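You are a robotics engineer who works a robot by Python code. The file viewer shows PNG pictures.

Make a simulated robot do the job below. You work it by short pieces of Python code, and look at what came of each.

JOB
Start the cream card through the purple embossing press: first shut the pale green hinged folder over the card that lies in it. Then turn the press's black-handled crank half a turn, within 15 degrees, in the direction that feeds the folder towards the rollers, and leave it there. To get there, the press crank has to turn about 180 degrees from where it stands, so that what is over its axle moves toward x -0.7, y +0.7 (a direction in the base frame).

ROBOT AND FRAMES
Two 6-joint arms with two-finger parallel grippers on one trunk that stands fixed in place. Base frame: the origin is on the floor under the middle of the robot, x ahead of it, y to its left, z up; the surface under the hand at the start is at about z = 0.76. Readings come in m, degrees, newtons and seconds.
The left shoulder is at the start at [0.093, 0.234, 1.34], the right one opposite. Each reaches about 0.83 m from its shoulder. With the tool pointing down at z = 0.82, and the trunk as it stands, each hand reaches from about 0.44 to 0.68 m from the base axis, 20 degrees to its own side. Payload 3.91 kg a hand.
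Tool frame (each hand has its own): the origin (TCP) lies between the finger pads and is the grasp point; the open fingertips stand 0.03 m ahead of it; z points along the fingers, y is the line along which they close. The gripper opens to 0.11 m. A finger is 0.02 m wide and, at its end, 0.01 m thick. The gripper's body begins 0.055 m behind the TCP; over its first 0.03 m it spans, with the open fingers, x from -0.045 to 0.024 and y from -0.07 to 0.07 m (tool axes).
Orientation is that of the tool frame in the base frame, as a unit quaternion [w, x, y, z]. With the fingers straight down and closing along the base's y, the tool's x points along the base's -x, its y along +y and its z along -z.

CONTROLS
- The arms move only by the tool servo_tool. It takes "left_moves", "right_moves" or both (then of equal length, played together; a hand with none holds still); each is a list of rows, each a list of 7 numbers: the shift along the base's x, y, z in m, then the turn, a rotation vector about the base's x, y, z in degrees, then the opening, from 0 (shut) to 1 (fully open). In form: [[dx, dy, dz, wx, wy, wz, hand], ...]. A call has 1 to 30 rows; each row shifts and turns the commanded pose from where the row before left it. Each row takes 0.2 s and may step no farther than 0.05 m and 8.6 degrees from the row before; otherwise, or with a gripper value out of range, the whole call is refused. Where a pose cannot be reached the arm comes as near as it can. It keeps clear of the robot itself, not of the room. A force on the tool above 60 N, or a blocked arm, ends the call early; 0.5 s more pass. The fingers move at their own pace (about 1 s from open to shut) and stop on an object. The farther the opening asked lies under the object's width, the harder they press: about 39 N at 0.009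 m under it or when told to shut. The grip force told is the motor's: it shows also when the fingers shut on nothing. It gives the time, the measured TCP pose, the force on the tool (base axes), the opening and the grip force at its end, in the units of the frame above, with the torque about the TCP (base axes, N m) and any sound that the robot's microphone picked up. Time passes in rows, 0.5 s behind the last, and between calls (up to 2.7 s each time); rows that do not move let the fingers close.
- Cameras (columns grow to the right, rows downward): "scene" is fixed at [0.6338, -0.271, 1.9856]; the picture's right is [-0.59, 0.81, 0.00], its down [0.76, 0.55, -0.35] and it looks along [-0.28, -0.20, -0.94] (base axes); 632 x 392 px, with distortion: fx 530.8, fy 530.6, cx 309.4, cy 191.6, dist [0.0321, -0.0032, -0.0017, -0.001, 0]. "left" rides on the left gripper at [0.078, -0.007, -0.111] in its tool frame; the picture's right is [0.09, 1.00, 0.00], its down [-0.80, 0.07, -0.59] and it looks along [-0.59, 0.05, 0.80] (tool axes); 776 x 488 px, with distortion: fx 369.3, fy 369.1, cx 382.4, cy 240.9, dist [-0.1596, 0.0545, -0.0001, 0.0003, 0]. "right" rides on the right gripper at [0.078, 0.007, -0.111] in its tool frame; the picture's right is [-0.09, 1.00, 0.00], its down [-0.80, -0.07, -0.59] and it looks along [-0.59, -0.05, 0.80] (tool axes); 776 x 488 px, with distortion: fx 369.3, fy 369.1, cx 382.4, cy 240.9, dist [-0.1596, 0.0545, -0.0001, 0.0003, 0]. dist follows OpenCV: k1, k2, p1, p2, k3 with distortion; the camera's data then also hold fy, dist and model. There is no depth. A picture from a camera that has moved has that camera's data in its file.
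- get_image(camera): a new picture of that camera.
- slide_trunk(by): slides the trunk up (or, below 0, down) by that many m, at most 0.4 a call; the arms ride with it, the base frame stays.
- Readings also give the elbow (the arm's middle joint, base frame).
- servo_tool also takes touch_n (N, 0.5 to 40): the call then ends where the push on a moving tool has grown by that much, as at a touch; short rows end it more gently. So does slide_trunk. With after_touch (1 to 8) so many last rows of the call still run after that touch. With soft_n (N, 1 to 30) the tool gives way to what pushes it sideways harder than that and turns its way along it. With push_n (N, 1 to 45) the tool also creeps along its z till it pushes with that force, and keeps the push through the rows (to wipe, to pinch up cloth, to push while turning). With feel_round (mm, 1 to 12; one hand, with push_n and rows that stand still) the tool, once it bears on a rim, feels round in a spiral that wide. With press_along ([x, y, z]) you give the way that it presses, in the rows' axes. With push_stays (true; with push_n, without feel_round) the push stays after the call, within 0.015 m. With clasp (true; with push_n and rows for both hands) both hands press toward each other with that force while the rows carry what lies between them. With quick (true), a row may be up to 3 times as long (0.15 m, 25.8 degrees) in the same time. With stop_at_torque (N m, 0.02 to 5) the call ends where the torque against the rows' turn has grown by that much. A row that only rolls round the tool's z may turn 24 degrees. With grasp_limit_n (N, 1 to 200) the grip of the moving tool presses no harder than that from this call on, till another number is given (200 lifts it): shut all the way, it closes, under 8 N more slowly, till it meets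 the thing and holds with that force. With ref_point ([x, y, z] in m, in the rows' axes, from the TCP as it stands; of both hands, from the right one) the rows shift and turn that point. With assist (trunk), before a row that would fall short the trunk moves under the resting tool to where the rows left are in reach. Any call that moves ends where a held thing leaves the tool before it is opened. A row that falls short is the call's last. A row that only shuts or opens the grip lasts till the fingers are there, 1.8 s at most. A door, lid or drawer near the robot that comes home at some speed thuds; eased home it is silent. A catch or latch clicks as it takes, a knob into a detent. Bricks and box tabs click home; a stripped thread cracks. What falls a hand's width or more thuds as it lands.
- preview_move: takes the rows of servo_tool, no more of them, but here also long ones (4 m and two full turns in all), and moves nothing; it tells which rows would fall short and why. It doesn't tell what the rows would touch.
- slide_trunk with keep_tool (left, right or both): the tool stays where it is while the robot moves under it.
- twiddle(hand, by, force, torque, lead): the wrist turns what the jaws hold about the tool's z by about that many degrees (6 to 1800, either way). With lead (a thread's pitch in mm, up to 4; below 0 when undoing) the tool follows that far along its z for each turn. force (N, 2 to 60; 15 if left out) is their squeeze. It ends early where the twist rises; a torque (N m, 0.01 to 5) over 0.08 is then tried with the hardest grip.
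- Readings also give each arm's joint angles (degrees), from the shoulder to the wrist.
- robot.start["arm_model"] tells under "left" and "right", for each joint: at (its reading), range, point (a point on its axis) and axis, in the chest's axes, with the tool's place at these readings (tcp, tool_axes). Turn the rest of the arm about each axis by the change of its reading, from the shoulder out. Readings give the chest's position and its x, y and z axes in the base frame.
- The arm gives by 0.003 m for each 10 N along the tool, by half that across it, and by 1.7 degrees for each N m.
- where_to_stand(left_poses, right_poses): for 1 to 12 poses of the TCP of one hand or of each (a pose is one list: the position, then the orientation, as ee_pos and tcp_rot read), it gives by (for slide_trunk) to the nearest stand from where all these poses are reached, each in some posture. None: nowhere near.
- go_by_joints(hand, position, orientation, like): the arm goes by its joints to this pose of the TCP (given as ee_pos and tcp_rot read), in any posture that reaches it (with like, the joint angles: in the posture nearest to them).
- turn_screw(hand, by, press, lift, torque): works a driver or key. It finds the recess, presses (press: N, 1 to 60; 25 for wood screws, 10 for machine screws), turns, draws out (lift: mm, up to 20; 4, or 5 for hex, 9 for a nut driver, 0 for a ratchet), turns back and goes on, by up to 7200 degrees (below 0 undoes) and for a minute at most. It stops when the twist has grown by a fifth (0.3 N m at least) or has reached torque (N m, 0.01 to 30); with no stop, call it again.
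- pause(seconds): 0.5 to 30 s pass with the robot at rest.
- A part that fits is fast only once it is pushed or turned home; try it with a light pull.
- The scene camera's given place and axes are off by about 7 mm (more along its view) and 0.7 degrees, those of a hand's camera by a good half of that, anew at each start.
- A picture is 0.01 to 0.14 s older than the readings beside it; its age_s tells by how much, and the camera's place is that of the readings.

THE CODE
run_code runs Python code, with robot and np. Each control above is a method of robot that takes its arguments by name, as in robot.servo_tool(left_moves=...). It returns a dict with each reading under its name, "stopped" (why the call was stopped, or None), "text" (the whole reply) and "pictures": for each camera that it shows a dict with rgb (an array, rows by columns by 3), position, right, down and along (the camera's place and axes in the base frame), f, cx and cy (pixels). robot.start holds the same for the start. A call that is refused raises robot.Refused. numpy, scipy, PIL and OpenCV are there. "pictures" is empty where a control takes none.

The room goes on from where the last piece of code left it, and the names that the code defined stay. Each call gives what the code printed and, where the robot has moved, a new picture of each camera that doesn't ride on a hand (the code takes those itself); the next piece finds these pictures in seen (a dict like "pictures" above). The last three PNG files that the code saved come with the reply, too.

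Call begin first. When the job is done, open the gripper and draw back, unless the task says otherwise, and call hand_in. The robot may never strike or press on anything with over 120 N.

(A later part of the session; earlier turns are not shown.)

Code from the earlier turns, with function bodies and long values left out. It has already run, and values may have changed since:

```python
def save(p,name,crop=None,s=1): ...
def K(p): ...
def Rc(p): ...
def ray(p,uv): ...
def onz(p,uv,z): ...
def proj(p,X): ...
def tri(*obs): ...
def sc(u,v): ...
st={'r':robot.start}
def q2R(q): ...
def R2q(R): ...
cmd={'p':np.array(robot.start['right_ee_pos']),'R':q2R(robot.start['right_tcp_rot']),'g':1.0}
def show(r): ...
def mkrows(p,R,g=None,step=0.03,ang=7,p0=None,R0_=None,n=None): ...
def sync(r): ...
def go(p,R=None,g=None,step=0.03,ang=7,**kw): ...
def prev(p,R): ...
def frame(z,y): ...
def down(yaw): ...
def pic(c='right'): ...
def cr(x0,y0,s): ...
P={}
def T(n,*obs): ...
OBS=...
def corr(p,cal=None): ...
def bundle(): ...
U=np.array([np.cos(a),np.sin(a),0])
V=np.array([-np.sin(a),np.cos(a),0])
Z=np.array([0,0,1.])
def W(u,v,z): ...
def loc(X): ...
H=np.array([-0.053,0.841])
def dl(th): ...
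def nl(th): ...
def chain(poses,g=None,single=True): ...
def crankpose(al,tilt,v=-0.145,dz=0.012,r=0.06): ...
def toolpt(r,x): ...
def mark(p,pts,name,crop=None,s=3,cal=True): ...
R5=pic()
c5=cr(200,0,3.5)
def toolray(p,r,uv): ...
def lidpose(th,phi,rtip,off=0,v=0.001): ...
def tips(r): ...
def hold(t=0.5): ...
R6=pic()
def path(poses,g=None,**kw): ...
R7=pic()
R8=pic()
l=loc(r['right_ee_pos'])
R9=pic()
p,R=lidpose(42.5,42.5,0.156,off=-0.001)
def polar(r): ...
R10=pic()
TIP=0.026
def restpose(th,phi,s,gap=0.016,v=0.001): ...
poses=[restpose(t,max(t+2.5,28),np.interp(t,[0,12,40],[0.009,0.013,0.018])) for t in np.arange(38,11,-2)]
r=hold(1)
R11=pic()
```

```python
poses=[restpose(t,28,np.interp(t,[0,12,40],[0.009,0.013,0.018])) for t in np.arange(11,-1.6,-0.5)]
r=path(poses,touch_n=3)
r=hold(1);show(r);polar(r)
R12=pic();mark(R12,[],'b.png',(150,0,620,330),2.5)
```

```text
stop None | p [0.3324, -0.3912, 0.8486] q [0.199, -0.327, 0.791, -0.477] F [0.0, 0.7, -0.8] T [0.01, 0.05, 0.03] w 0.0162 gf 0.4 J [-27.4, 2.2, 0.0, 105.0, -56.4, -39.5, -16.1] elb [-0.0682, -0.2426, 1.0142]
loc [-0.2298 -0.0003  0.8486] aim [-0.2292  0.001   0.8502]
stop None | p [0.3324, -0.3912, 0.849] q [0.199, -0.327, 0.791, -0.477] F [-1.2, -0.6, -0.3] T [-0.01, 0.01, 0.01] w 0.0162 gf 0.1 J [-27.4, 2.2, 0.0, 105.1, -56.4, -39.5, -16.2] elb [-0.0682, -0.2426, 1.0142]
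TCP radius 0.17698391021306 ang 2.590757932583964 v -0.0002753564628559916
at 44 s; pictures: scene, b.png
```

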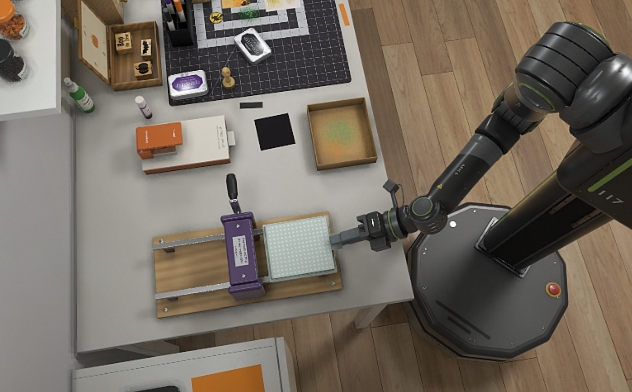

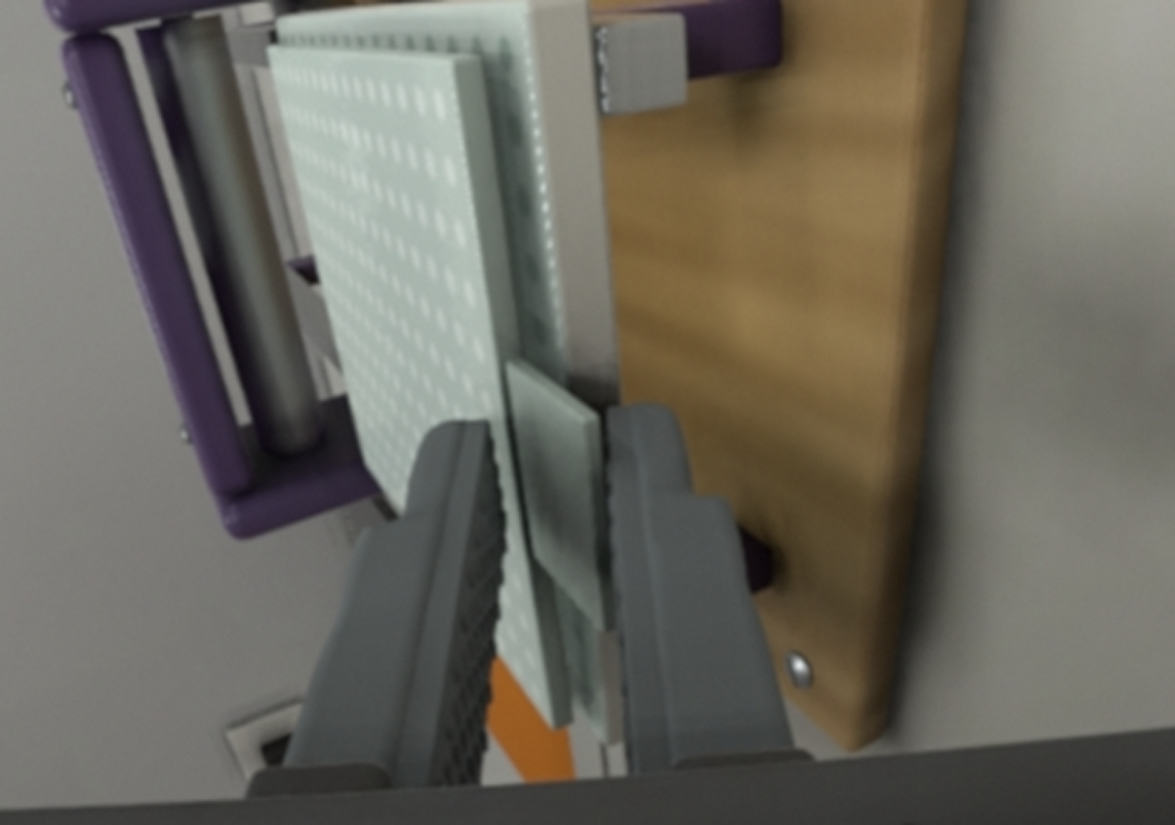

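```python
r=go(cmd['p']-0.005*Z,step=0.001,touch_n=3)
r=hold(1);show(r);polar(r)
R13=pic();mark(R13,[],'b.png',(150,0,620,330),2.5)
```

```text
stop None | p [0.3345, -0.3914, 0.8442] q [0.199, -0.327, 0.791, -0.477] F [-0.6, -0.2, 0.4] T [-0.02, -0.04, -0.01] w 0.0162 gf 0.6 J [-27.1, 2.2, 0.0, 104.1, -57.2, -39.2, -15.3] elb [-0.0656, -0.2413, 1.011]
stop None | p [0.3342, -0.3925, 0.8443] q [0.199, -0.327, 0.791, -0.477] F [0.3, 0.4, 0.7] T [0.01, 0.01, 0.03] w 0.0162 gf 0.1 J [-27.0, 2.3, 0.0, 104.0, -57.1, -39.2, -15.1] elb [-0.0656, -0.2417, 1.0126]
TCP radius 0.17464093960681476 ang 1.082720503012002 v 7.054315758101272e-05
at 46 s; pictures: scene, b.png
```

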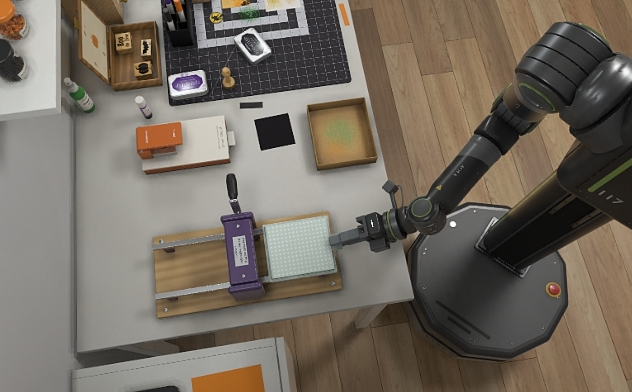

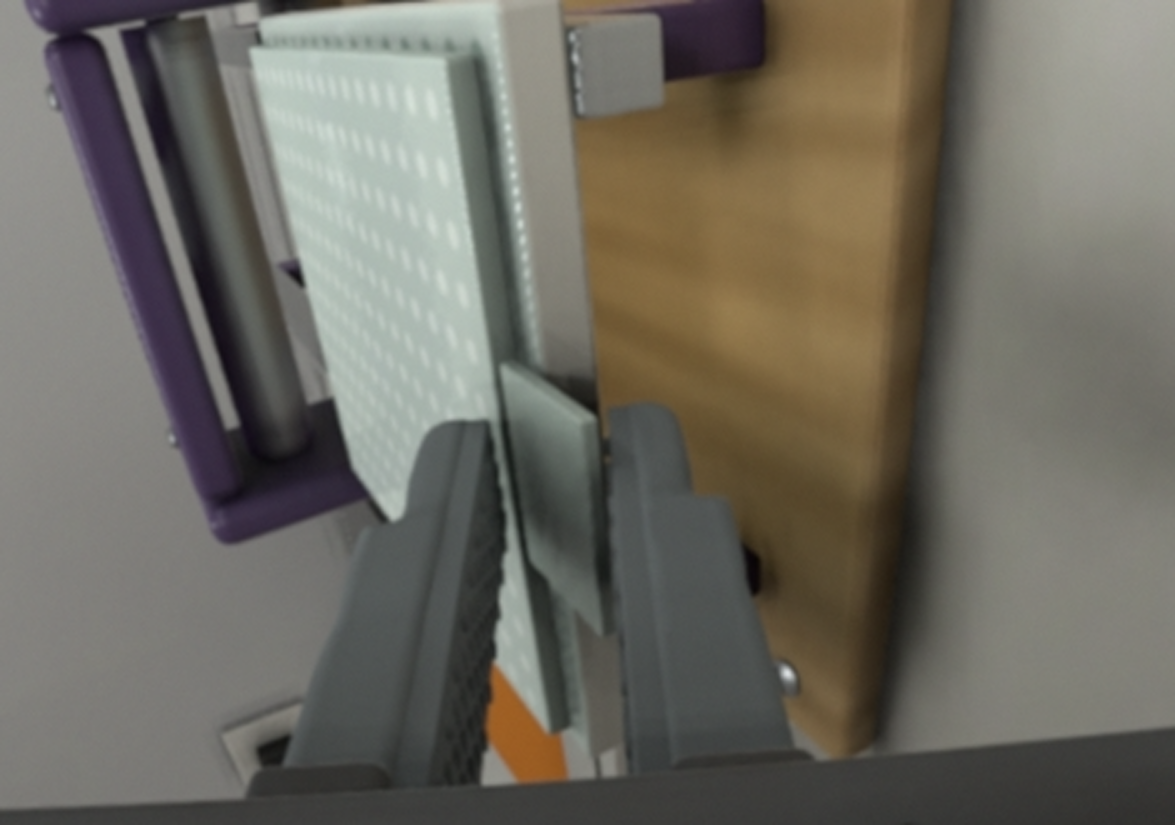

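```python
r=go(cmd['p']-0.002*Z-0.004*U,step=0.001,touch_n=3)
r=hold(0.5)
R14=pic();mark(R14,[],'a.png',(150,0,620,330),2.5)
r=go(cmd['p']+0.025*dl(15),step=0.003,touch_n=3)
r=hold(1);show(r);polar(r)
R15=pic();mark(R15,[],'b.png',(150,0,620,330),2.5)
```

```text
stop None | p [0.3307, -0.388, 0.842] q [0.199, -0.327, 0.791, -0.477] F [0.0, -0.9, 0.1] T [-0.02, 0.0, 0.0] w 0.0162 gf 0.1 J [-27.4, 1.7, 0.0, 103.8, -58.1, -38.7, -14.5] elb [-0.0678, -0.2381, 1.0172]
stop None | p [0.3133, -0.3703, 0.8496] q [0.199, -0.327, 0.791, -0.477] F [0.0, -0.7, 0.4] T [0.01, 0.0, -0.01] w 0.0162 gf 0.0 J [-30.8, -2.0, 0.0, 106.7, -60.8, -36.9, -15.5] elb [-0.0855, -0.2128, 1.0224]
stop None | p [0.3134, -0.3705, 0.8496] q [0.199, -0.327, 0.791, -0.477] F [-0.4, 0.8, -0.2] T [0.01, -0.01, 0.0] w 0.0162 gf 0.1 J [-30.8, -2.0, 0.0, 106.7, -60.8, -36.9, -15.5] elb [-0.0855, -0.2128, 1.0224]
TCP radius 0.20505120707910474 ang 2.403732625912393 v 0.0010247077941417154
at 51 s; pictures: scene, a.png, b.png
```

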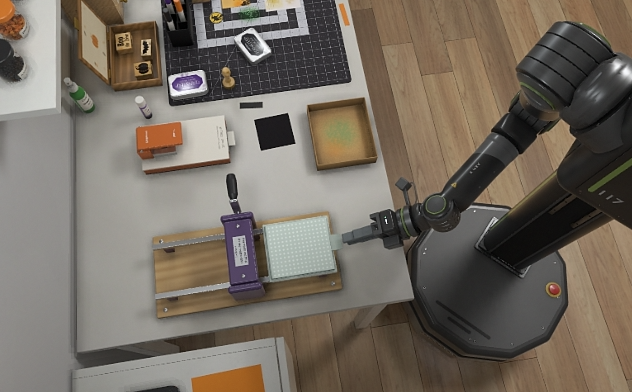

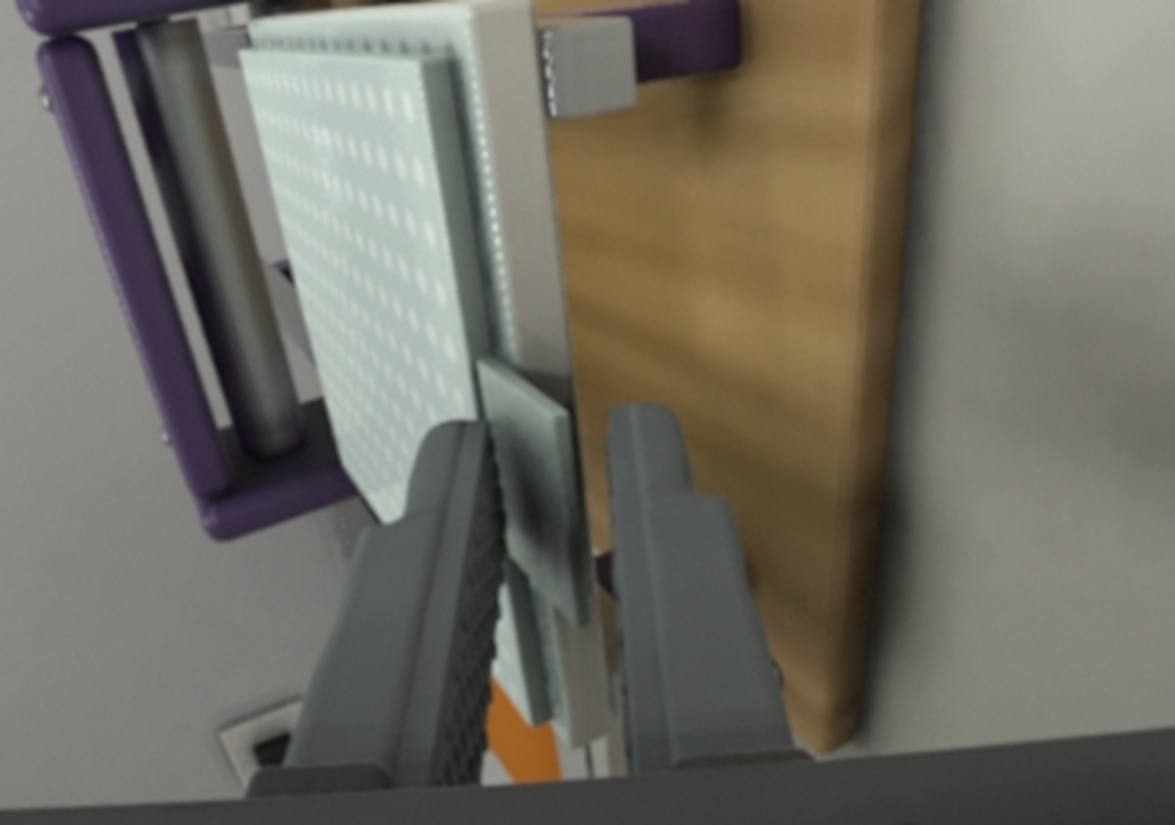

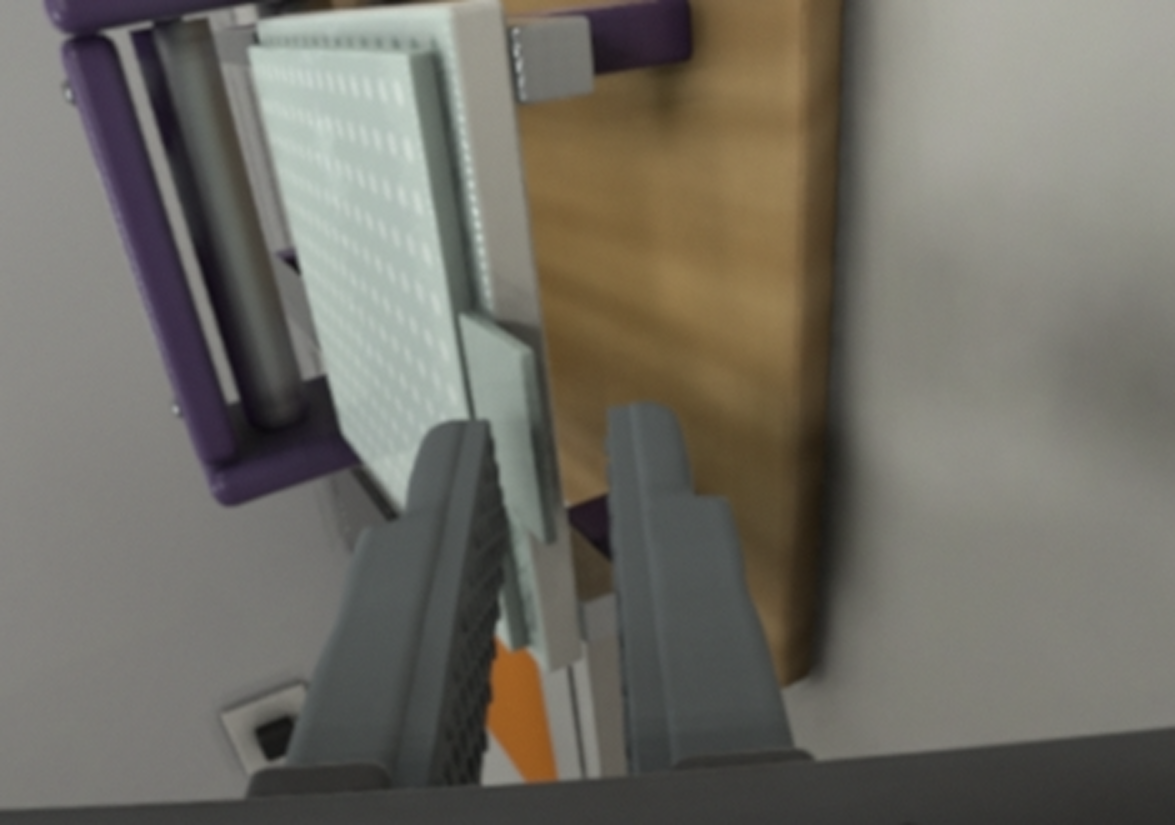

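```python
c7=cr(150,0,2.5);c6=cr(200,0,3)
add={'screw near':[(R7,c7(273,59)),(R8,c7(293,51)),(R6,c6(307,66)),(R5,c5(471,49)),(R15,c7(68,92)),(R11,c7(203,70))],
'screw far':[(R7,c7(366,464)),(R8,c7(375,417)),(R6,c6(399,595)),(R5,c5(544,567)),(R15,c7(176,409)),(R11,c7(294,409))],
'card c4':[(R7,c7(696,56)),(R8,c7(676,64)),(R6,c6(750,64)),(R5,c5(894,54))],
'card c1':[(R7,c7(1028,50)),(R8,c7(992,78)),(R5,c5(1239,38)),(R11,c7(677,121))],
'card c2':[(R7,c7(981,394)),(R8,c7(941,484)),(R6,c6(1047,413)),(R5,c5(1198,407))],
'card c3':[(R7,c7(703,374)),(R8,c7(686,398)),(R6,c6(748,430)),(R5,c5(893,423))],
'fold c2':[(R7,c7(1084,471)),(R8,c7(1052,606))]}
for n in add: OBS[n]+=add[n]
bundle()
for n in OBS: print(n,loc(P[n]))
r=go(cmd['p']+0.08*Z,step=0.02)
poses=[(W(-0.2,-0.02,1.02),frame(-dl(55),-nl(55))),(W(-0.1,-0.10,1.04),frame(-dl(80),-nl(80))),(W(0,-0.14,1.03),frame(-Z,-U))]
print(robot.preview_move(right_moves=chain(poses))['text'])
```

```text
[ 3.0549 -1.0599 13.3902] [-0.2538  0.4147  0.4595] [-0.4173 -0.8261 -7.3033] [ 0.063   0.0994 -0.225 ]
screw near [ 0.4566 -0.5919  0.8836] [0.8, 0.4, 0.3, 1.3, 2.6, 1.3, 1.3, 0.7, 0.8, 0.6]
screw far [ 0.5348 -0.5135  0.8837] [0.3, 0.2, 1.8, 1.7, 0.3, 0.8, 0.3, 0.8]
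lid near [ 0.4278 -0.5694  0.9708] [1.0, 0.4, 0.5, 0.8]
lid far [ 0.5129 -0.4833  0.9696] [0.2, 0.1, 0.6]
tab near [ 0.4603 -0.5422  0.9961] [1.7, 1.2, 0.2, 0.3]
tab far [ 0.4852 -0.5159  0.9959] [0.1, 0.1, 0.4]
fold c1 [ 0.3061 -0.4571  0.8256] [0.2, 0.1]
fold c2 [ 0.3994 -0.3639  0.8287] [0.4, 0.2, 0.5, 0.2, 1.2, 0.6]
card c1 [ 0.3451 -0.4644  0.8305] [0.1, 0.1, 0.7, 1.5, 0.6, 0.6]
card c2 [ 0.4069 -0.4017  0.8304] [0.5, 0.3, 0.7, 0.4, 1.2, 0.8, 0.6, 0.3]
card c3 [ 0.4643 -0.4583  0.83  ] [0.3, 1.0, 0.4, 1.3, 0.2, 0.8, 0.0]
card c4 [ 0.4017 -0.5208  0.8296] [0.1, 0.3, 0.3, 1.5, 0.2, 1.2, 0.4]
base near [ 0.4126 -0.5628  0.8275] [0.4, 1.0, 0.9]
handle tip [ 0.3792 -0.6699  0.9097] [0.4, 0.8, 1.0]
handle root [ 0.4209 -0.6277  0.9114] [0.3, 0.3]
arm top [ 0.4236 -0.6251  0.9172] [0.3, 0.2, 0.1]
axle out [ 0.4267 -0.6212  0.8501] [0.6, 0.6]
axle in [ 0.4345 -0.6135  0.8483] [0.5, 0.4]
rail end far [ 0.6775 -0.6535  0.8189] [1.4, 0.7, 0.3]
rail end near [ 0.5979 -0.7337  0.8201] [0.1, 0.1]
board far [ 0.7112 -0.6342  0.7705] [0.3, 0.3, 0.3]
bscrew1 [ 0.5747 -0.7454  0.772 ] [0.1, 0.1]
board c1 [ 0.2797 -0.4708  0.7658] [0.1, 0.1]
board c2 [ 0.4124 -0.337   0.7669] [0.0, 0.0]
screw near [-0.0002 -0.0551  0.8836]
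screw far [-0.      0.0555  0.8837]
lid near [-0.0365 -0.0595  0.9708]
lid far [-0.0368  0.0616  0.9696]
tab near [-0.0326 -0.0173  0.9961]
tab far [-0.0335  0.0189  0.9959]
fold c1 [-0.202  -0.0656  0.8256]
fold c2 [-0.2015  0.0664  0.8287]
card c1 [-0.1692 -0.0433  0.8305]
card c2 [-0.1696  0.0448  0.8304]
card c3 [-0.0889  0.045   0.83  ]
card c4 [-0.0893 -0.0434  0.8296]
base near [-0.0519 -0.0655  0.8275]
handle tip [-0.0002 -0.1651  0.9097]
handle root [-0.0004 -0.1057  0.9114]
arm top [-0.0002 -0.102   0.9172]
axle out [-0.0008 -0.097   0.8501]
axle in [-0.0007 -0.0861  0.8483]
rail end far [0.1998 0.0568 0.8189]
rail end near [ 0.1999 -0.0562  0.8201]
board far [0.2102 0.0943 0.7705]
bscrew1 [ 0.1917 -0.0809  0.772 ]
board c1 [-0.2111 -0.0939  0.7658]
board c2 [-0.2112  0.0945  0.7669]
stop None | p [0.3108, -0.3711, 0.9289] q [0.2, -0.328, 0.791, -0.476] F [0.3, 0.0, -0.1] T [0.0, 0.03, -0.02] w 0.0162 gf 0.0 J [-33.4, -2.8, 0.0, 123.7, -46.7, -44.8, -34.5] elb [-0.098, -0.2048, 1.0294]
every row is in reach
at 52 s; pictures: scene
```

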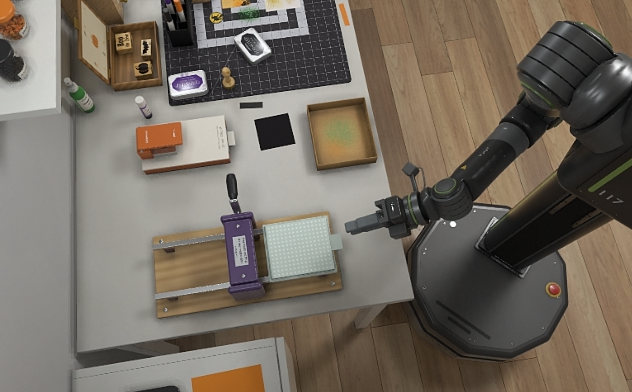

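```python
for p,R in poses: r=go(p,R,g=0.6)
r=hold(1)
R16=pic();mark(R16,tips(r)+[P[n] for n in OBS],'a.png',(100,0,660,330),2.2)
p,R=W(0,-0.175,0.985),frame(-Z*np.cos(np.radians(15))+V*np.sin(np.radians(15)),-U)
prev(p,R)
r=go(p,R,step=0.015);r=hold(1)
R17=pic();mark(R17,[P[n] for n in OBS],'b.png',(200,0,560,330),3)
```

```text
clock: 53.6
left_ee_pos: [0.6414, 0.2347, 1.0018]
left_tcp_rot: [0.0, 0.0, 1.0, 0.001]
left_force: [-1.1, -0.1, 0.4]
left_wrist_torque: [-0.05, 0.03, -0.01]
left_gripper_width: 0.1099
left_grasp_force: 0.1
left_joint angles: [46.4, 10.3, 0.0, 64.5, 12.2, -109.7, 7.2]
left_elbow: [0.3573, 0.2671, 1.1095]
right_ee_pos: [0.3367, -0.4274, 1.0175]
right_tcp_rot: [0.118, -0.368, 0.879, -0.28]
right_force: [-0.5, 1.1, 0.3]
right_wrist_torque: [0.01, -0.01, 0.0]
right_gripper_width: 0.0659
right_grasp_force: 0.0
right_joint angles: [-16.6, 43.6, 0.0, 139.0, 11.1, -97.1, -23.9]
right_elbow: [0.0061, -0.476, 1.0878]
right joints allow a turn about the tool's z of: [190.0, -140.0]
trunk travel left (down, up): [-0.829, 0.111]
chest position: [0.0043, -0.0009, 1.334]
chest axes: [[1.0, 0.0, -0.0031], [0.0, 1.0, 0.0006], [0.0031, -0.0006, 1.0]]
stop None | p [0.3367, -0.4274, 1.0175] q [0.118, -0.368, 0.879, -0.28] F [-0.5, 1.1, 0.3] T [0.01, -0.01, 0.0] w 0.0659 gf 0.0 J [-16.6, 43.6, 0.0, 139.0, 11.1, -97.1, -23.9] elb [0.0061, -0.476, 1.0878]
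stop None | p [0.3581, -0.554, 1.0408] q [0.035, -0.38, 0.921, -0.077] F [0.0, 0.2, 0.6] T [-0.01, 0.01, 0.04] w 0.0659 gf 0.0 J [-19.7, 87.4, 0.0, 109.8, 72.5, -67.7, -26.1] elb [0.0583, -0.5856, 1.3179]
stop None | p [0.4007, -0.6526, 1.0297] q [-0.002, -0.383, 0.924, 0.002] F [0.1, -0.1, 0.8] T [0.03, -0.02, 0.0] w 0.0659 gf 0.0 J [5.2, 71.9, 0.0, 75.0, 71.3, -90.4, -57.9] elb [0.1185, -0.5664, 1.2293]
every row is in reach
stop None | p [0.3751, -0.6764, 0.9864] q [0.119, -0.38, 0.916, 0.05] F [-0.6, 1.0, 0.3] T [0.0, -0.01, 0.02] w 0.0659 gf 0.2 J [-3.5, 72.7, 0.0, 64.7, 90.2, -74.9, -73.7] elb [0.0901, -0.5699, 1.2285]
at 61 s; pictures: scene, a.png, b.png
```

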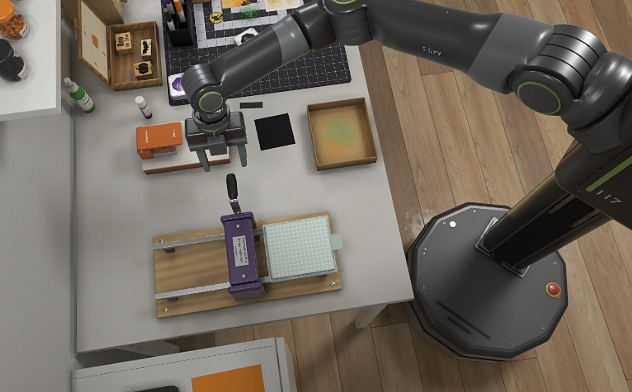

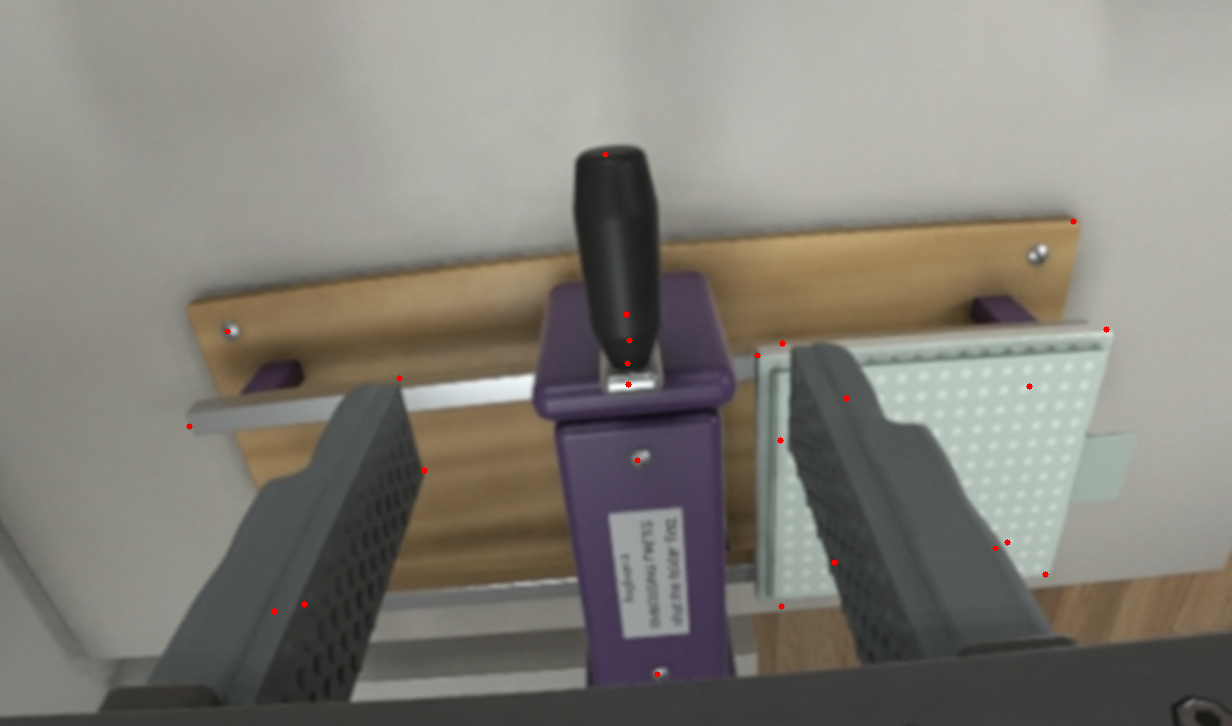

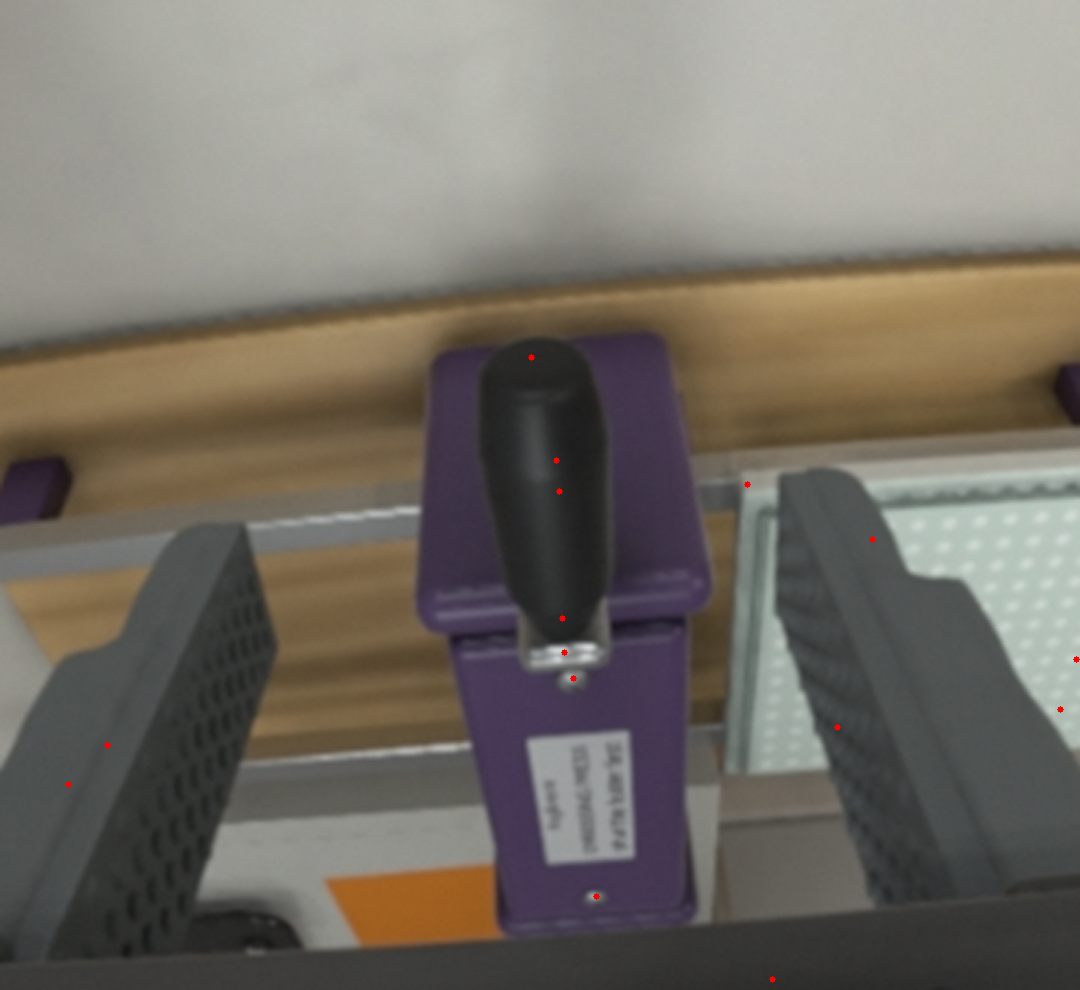

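```python
AX=dict(u=-0.0008,z=0.849,r=0.061)
TILT=15
zt=-Z*np.cos(np.radians(TILT))+V*np.sin(np.radians(TILT));RC=frame(zt,-U)
def crankpose(al,v=-0.141,dz=0.011):
    t=np.radians(al);c=W(AX['u']-AX['r']*np.sin(t),v,AX['z']+AX['r']*np.cos(t))
    return c-dz*zt,RC
print(robot.preview_move(right_moves=chain([crankpose(t) for t in range(0,191,10)]))['text'])
sync(st['r'])
p,R=crankpose(0,dz=0.05);r=go(p,R,g=0.45,step=0.01)
p,R=crankpose(0);r=go(p,R,step=0.005,touch_n=4)
r=hold(1);show(r);print(loc(r['right_ee_pos']),loc(p))
R18=pic();mark(R18,tips(r)+[P[n] for n in ['handle tip','handle root','arm top']],'b.png',(200,0,560,330),3)
```

```text
every row is in reach
stop None | p [0.3867, -0.6611, 0.9591] q [0.119, -0.38, 0.916, 0.051] F [0.1, -0.7, -0.7] T [0.0, 0.05, 0.01] w 0.0499 gf 0.0 J [-0.6, 67.8, 0.0, 64.1, 84.6, -75.0, -72.7] elb [0.0951, -0.5563, 1.2025]
stop None | p [0.3929, -0.6536, 0.9197] q [0.119, -0.38, 0.916, 0.052] F [-0.1, -0.6, -0.2] T [0.01, 0.02, 0.0] w 0.0499 gf 0.2 J [2.5, 62.2, 0.0, 59.6, 79.1, -74.2, -75.1] elb [0.1121, -0.5443, 1.1737]
stop None | p [0.393, -0.6536, 0.92] q [0.119, -0.38, 0.916, 0.051] F [0.9, -0.4, 0.0] T [-0.02, 0.01, 0.01] w 0.0499 gf 0.1 J [2.5, 62.2, 0.0, 59.6, 79.1, -74.2, -75.1] elb [0.1121, -0.5443, 1.1737]
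[-0.0019 -0.1438  0.92  ] [-0.0008 -0.1438  0.9206]
at 66 s; pictures: scene, b.png
```

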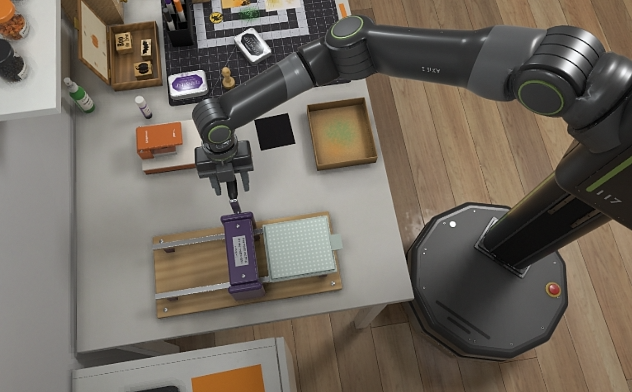

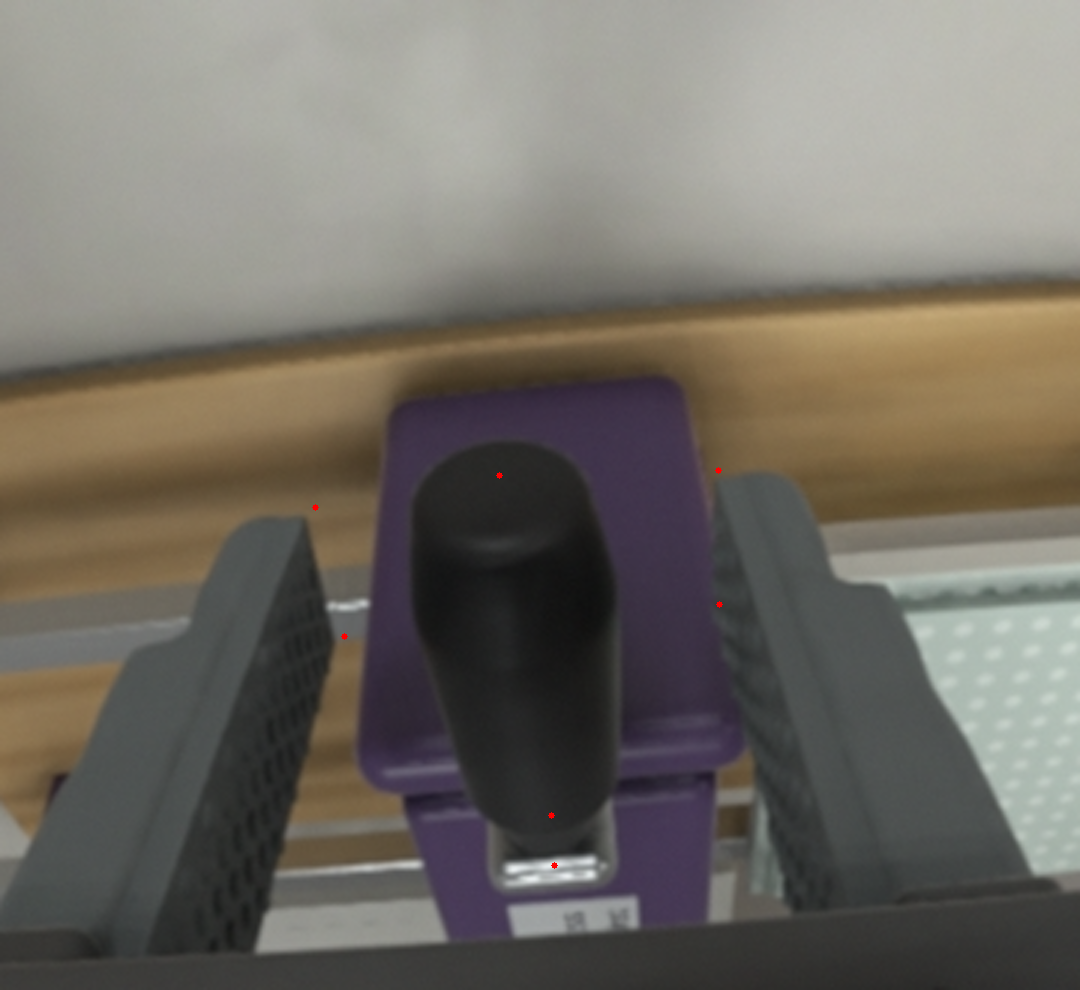

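```python
r=go(cmd['p'],g=0.0,grasp_limit_n=18)
r=hold(1);show(r)
G0=pic()
def crankstate(r):
    c=loc(toolpt(r,[0,0,0.011]));al=np.degrees(np.arctan2(-(c[0]-AX['u']),c[2]-AX['z']))%360
    F=np.array(r['right_force']);t=np.radians(al);rad=-np.sin(t)*U+np.cos(t)*Z;tan=-np.cos(t)*U-np.sin(t)*Z
    print('ang %.1f r %.4f v %.4f Frad %.1f Ftan %.1f Fv %.1f Tv %.3f'%(al,np.hypot(c[0]-AX['u'],c[2]-AX['z']),c[1],F@rad,F@tan,F@V,np.array(r['right_wrist_torque'])@V))
crankstate(r)
r=path([crankpose(t) for t in np.arange(3,31,3)],touch_n=15);crankstate(r)
r=hold(1);crankstate(r)
G1=pic();mark(G0,[],'a.png',(200,0,560,330),2);mark(G1,[],'b.png',(150,0,620,330),2)
```

```text
stop None | p [0.3921, -0.6541, 0.9191] q [0.122, -0.379, 0.916, 0.052] F [-2.3, 0.5, 0.5] T [-0.07, -0.08, -0.02] w 0.0227 gf 15.7 J [2.3, 62.3, 0.0, 59.5, 79.7, -74.0, -75.4] elb [0.1097, -0.5471, 1.1734]
stop None | p [0.3921, -0.6541, 0.9191] q [0.122, -0.379, 0.916, 0.052] F [-2.8, 1.4, -0.2] T [-0.06, -0.08, 0.0] w 0.0227 gf 14.8 J [2.3, 62.3, 0.0, 59.5, 79.6, -74.0, -75.4] elb [0.1091, -0.5426, 1.1694]
ang 1.4 r 0.0595 v -0.1419 Frad -0.1 Ftan 3.0 Fv -1.0 Tv -0.099
stop None | p [0.3725, -0.6329, 0.9139] q [0.123, -0.38, 0.915, 0.048] F [2.0, -3.3, 1.2] T [-0.13, -0.15, -0.01] w 0.0226 gf 19.2 J [-5.1, 63.6, 0.0, 68.6, 81.5, -69.8, -70.5] elb [0.0762, -0.549, 1.1779]
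loc [-0.031  -0.1435  0.9139] aim [-0.0313 -0.1438  0.9125]
ang 29.1 r 0.0621 v -0.1406 Frad -0.8 Ftan -3.9 Fv -0.9 Tv -0.198
ang 29.2 r 0.0622 v -0.1406 Frad -0.8 Ftan -3.7 Fv -0.9 Tv -0.219
at 72 s; pictures: scene, a.png, b.png
```

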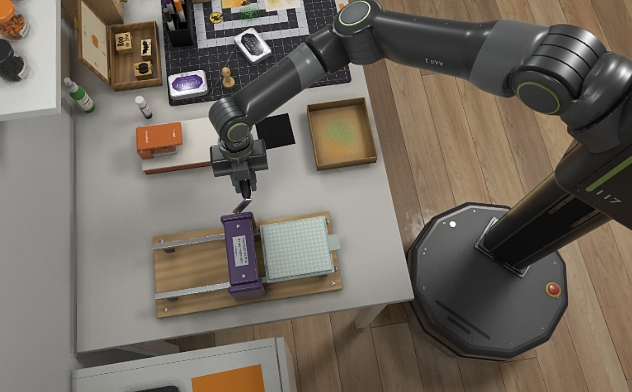

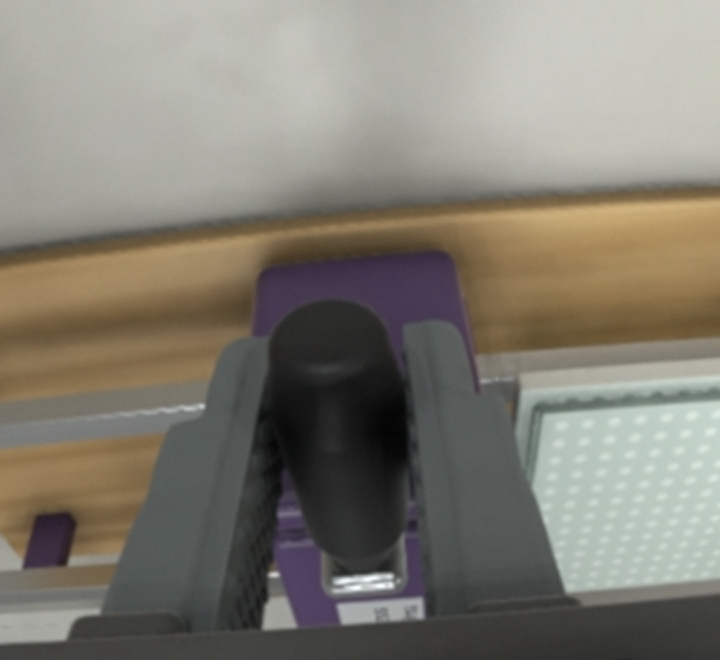

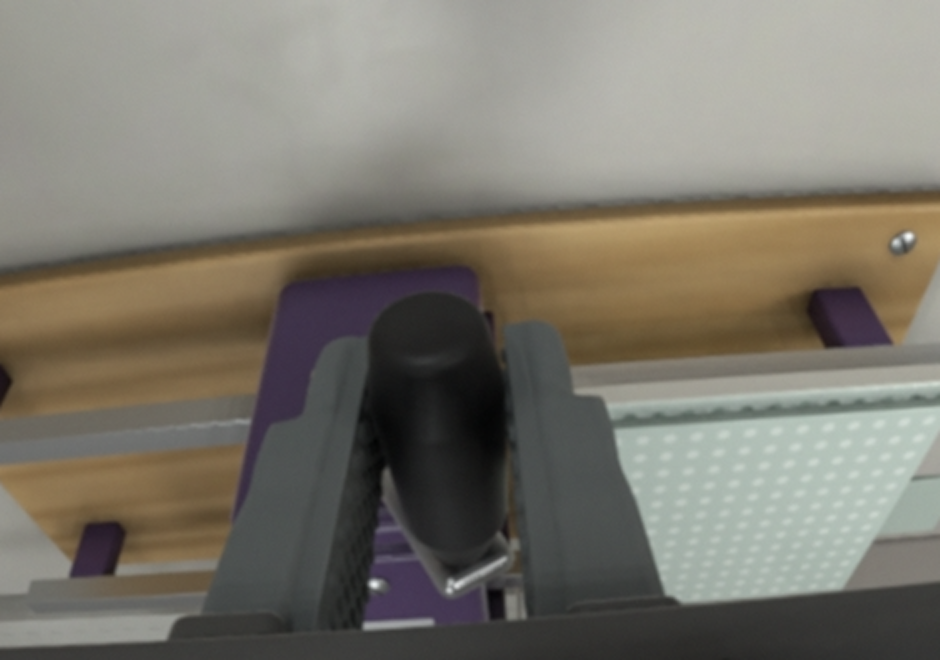

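```python
r=path([crankpose(t) for t in np.arange(33,61,3)],touch_n=15);crankstate(r)
G2=pic();mark(G2,[],'a.png',(150,0,620,330),2)
if not r['stopped'] and np.linalg.norm(r['right_force'])<12:
    r=path([crankpose(t) for t in np.arange(63,91,3)],touch_n=15);crankstate(r)
    r=hold(1);crankstate(r)
    G3=pic();mark(G3,[],'b.png',(150,0,620,330),2)
```

```text
stop None | p [0.3576, -0.6171, 0.8922] q [0.123, -0.382, 0.915, 0.048] F [1.3, -2.4, 1.7] T [-0.16, -0.11, 0.05] w 0.0226 gf 20.2 J [-8.4, 61.6, 0.0, 71.5, 80.1, -66.9, -69.5] elb [0.0632, -0.5427, 1.1655]
loc [-0.0527 -0.1428  0.8922] aim [-0.0536 -0.1438  0.8901]
ang 57.9 r 0.0613 v -0.1399 Frad -1.3 Ftan -2.8 Fv -0.8 Tv -0.191
stop None | p [0.3496, -0.6099, 0.8601] q [0.124, -0.382, 0.915, 0.049] F [-1.4, 0.7, 3.7] T [-0.39, -0.42, -0.05] w 0.0223 gf 17.2 J [-7.8, 57.5, 0.0, 68.6, 77.1, -65.7, -71.7] elb [0.0623, -0.5306, 1.1466]
loc [-0.0635 -0.1433  0.8601] aim [-0.0618 -0.1438  0.8596]
ang 89.6 r 0.0626 v -0.1404 Frad 1.5 Ftan -3.7 Fv -0.5 Tv -0.573
ang 89.8 r 0.0626 v -0.1404 Frad 3.9 Ftan -3.4 Fv -0.8 Tv -0.170
at 78 s; pictures: scene, a.png, b.png
```

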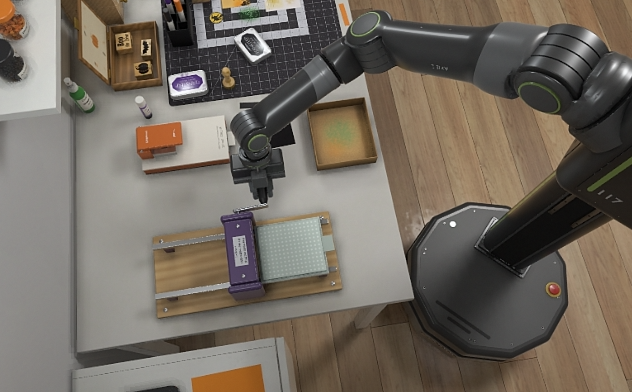

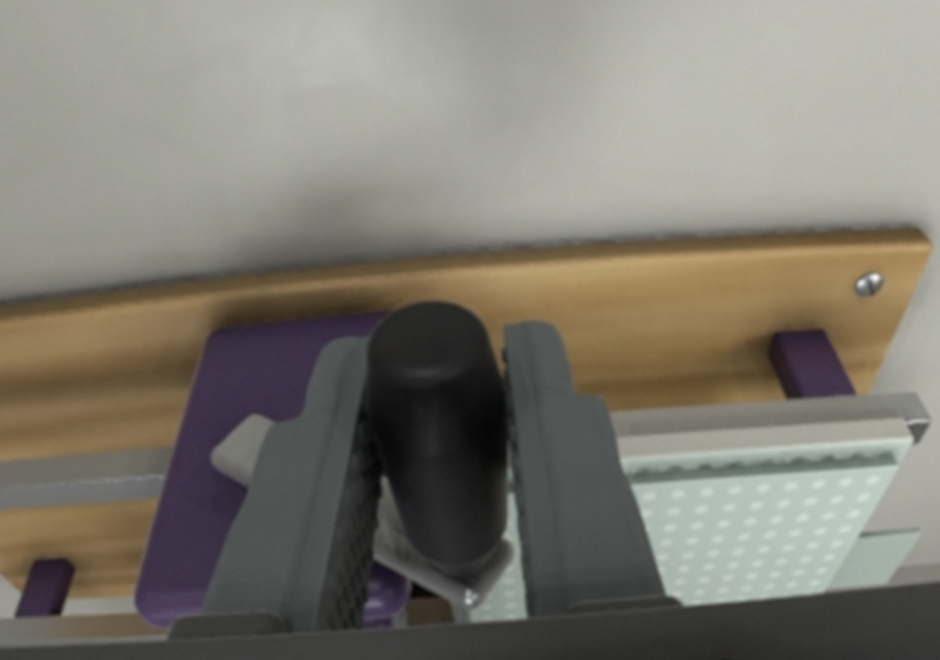

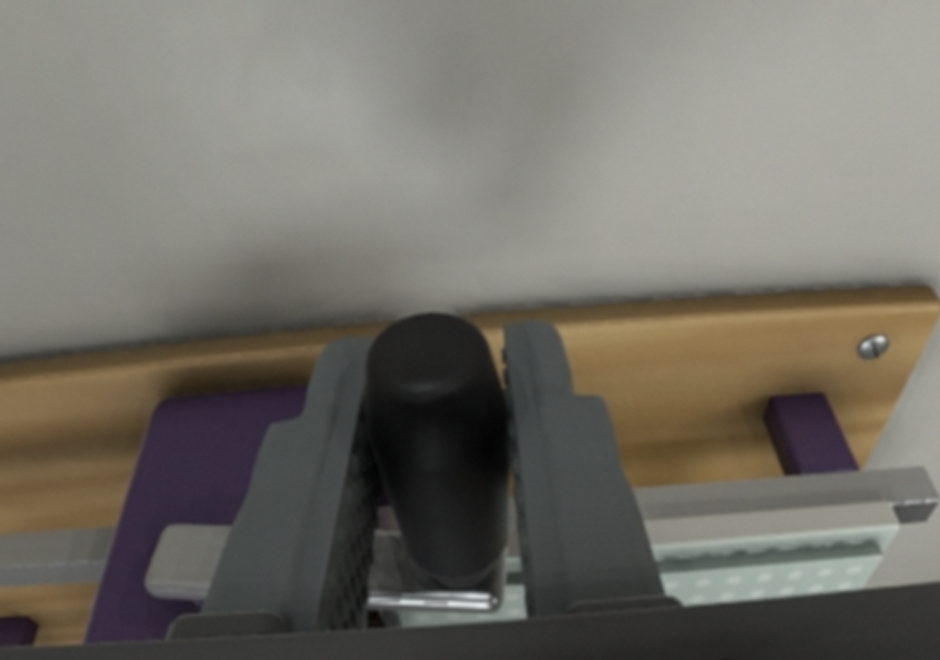

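```python
AX['r']=0.0625
r=path([crankpose(t) for t in np.arange(93,121,3)],touch_n=15);crankstate(r)
G4=pic();mark(G4,[],'a.png',(150,0,620,330),2)
if not r['stopped'] and np.linalg.norm(r['right_force'])<12:
    r=path([crankpose(t) for t in np.arange(123,151,3)],touch_n=15);crankstate(r)
    r=hold(1);crankstate(r)
    G5=pic();mark(G5,[],'b.png',(150,0,620,330),2)
```

```text
clock: 80.7
left_ee_pos: [0.6402, 0.2352, 1.0025]
left_tcp_rot: [0.0, 0.0, 1.0, 0.001]
left_force: [-0.3, -0.4, -0.9]
left_wrist_torque: [0.03, 0.0, 0.04]
left_gripper_width: 0.1099
left_grasp_force: 0.0
left_joint angles: [46.6, 10.3, 0.0, 64.2, 12.2, -109.6, 7.2]
left_elbow: [0.3613, 0.2676, 1.1153]
right_ee_pos: [0.3526, -0.612, 0.8274]
right_tcp_rot: [0.121, -0.379, 0.916, 0.054]
right_force: [-7.0, 7.0, 0.2]
right_wrist_torque: [-0.08, -0.13, -0.08]
right_gripper_width: 0.0228
right_grasp_force: 19.9
right_joint angles: [-3.5, 53.0, 0.0, 59.9, 74.5, -65.3, -77.5]
right_elbow: [0.083, -0.5135, 1.1213]
right joints allow a turn about the tool's z of: [250.0, -90.0]
trunk travel left (down, up): [-0.829, 0.111]
chest position: [0.0039, -0.0015, 1.3345]
chest axes: [[1.0, -0.0001, -0.0027], [0.0001, 1.0, 0.0005], [0.0027, -0.0005, 1.0]]
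stop None | p [0.3526, -0.612, 0.8274] q [0.121, -0.379, 0.916, 0.054] F [-7.0, 7.0, 0.2] T [-0.08, -0.13, -0.08] w 0.0228 gf 19.9 J [-3.5, 53.0, 0.0, 59.9, 74.5, -65.3, -77.5] elb [0.083, -0.5135, 1.1213]
loc [-0.0599 -0.1427  0.8274] aim [-0.0549 -0.1438  0.8284]
ang 118.6 r 0.0674 v -0.1398 Frad 8.6 Ftan -4.9 Fv 0.0 Tv -0.149
clock: 82.4
left_ee_pos: [0.6414, 0.2343, 1.0016]
left_tcp_rot: [0.0, 0.0, 1.0, 0.001]
left_force: [-1.1, -0.1, -0.6]
left_wrist_torque: [-0.03, 0.0, 0.01]
left_gripper_width: 0.1099
left_grasp_force: 0.1
left_joint angles: [46.4, 10.4, 0.0, 64.5, 12.3, -109.7, 7.1]
left_elbow: [0.3556, 0.2691, 1.1164]
right_ee_pos: [0.3577, -0.6175, 0.8111]
right_tcp_rot: [0.12, -0.377, 0.917, 0.054]
right_force: [0.9, -0.8, 0.3]
right_wrist_torque: [0.05, 0.0, 0.0]
right_gripper_width: 0.0227
right_grasp_force: 19.0
right_joint angles: [-0.8, 51.1, 0.0, 54.7, 73.3, -65.0, -80.5]
right_elbow: [0.0959, -0.5066, 1.1152]
right joints allow a turn about the tool's z of: [250.0, -90.0]
trunk travel left (down, up): [-0.829, 0.111]
chest position: [0.0048, -0.004, 1.3348]
chest axes: [[1.0, 0.0004, -0.0039], [-0.0004, 1.0, 0.0019], [0.0039, -0.0019, 1.0]]
stopped in row 6 (right hand): the force on the tool changed by as much as was asked; the commanded pose now lies on the row's line, as far along as the tool got
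stop stopped in row 6 (right hand): the force on the tool changed by as much as was asked; the commanded pose now lies on the row's line, as far along as the tool got | p [0.3577, -0.6175, 0.8111] q [0.12, -0.377, 0.917, 0.054] F [0.9, -0.8, 0.3] T [0.05, 0.0, 0.0] w 0.0227 gf 19.0 J [-0.8, 51.1, 0.0, 54.7, 73.3, -65.0, -80.5] elb [0.0959, -0.5066, 1.1152]
loc [-0.0524 -0.143   0.8111] aim [-0.0321 -0.1438  0.8055]
ang 133.2 r 0.0709 v -0.1402 Frad -1.1 Ftan 0.6 Fv 0.1 Tv 0.035
ang 133.1 r 0.0709 v -0.1401 Frad -1.4 Ftan 0.9 Fv -0.1 Tv 0.113
at 83 s; pictures: scene, a.png, b.png
```

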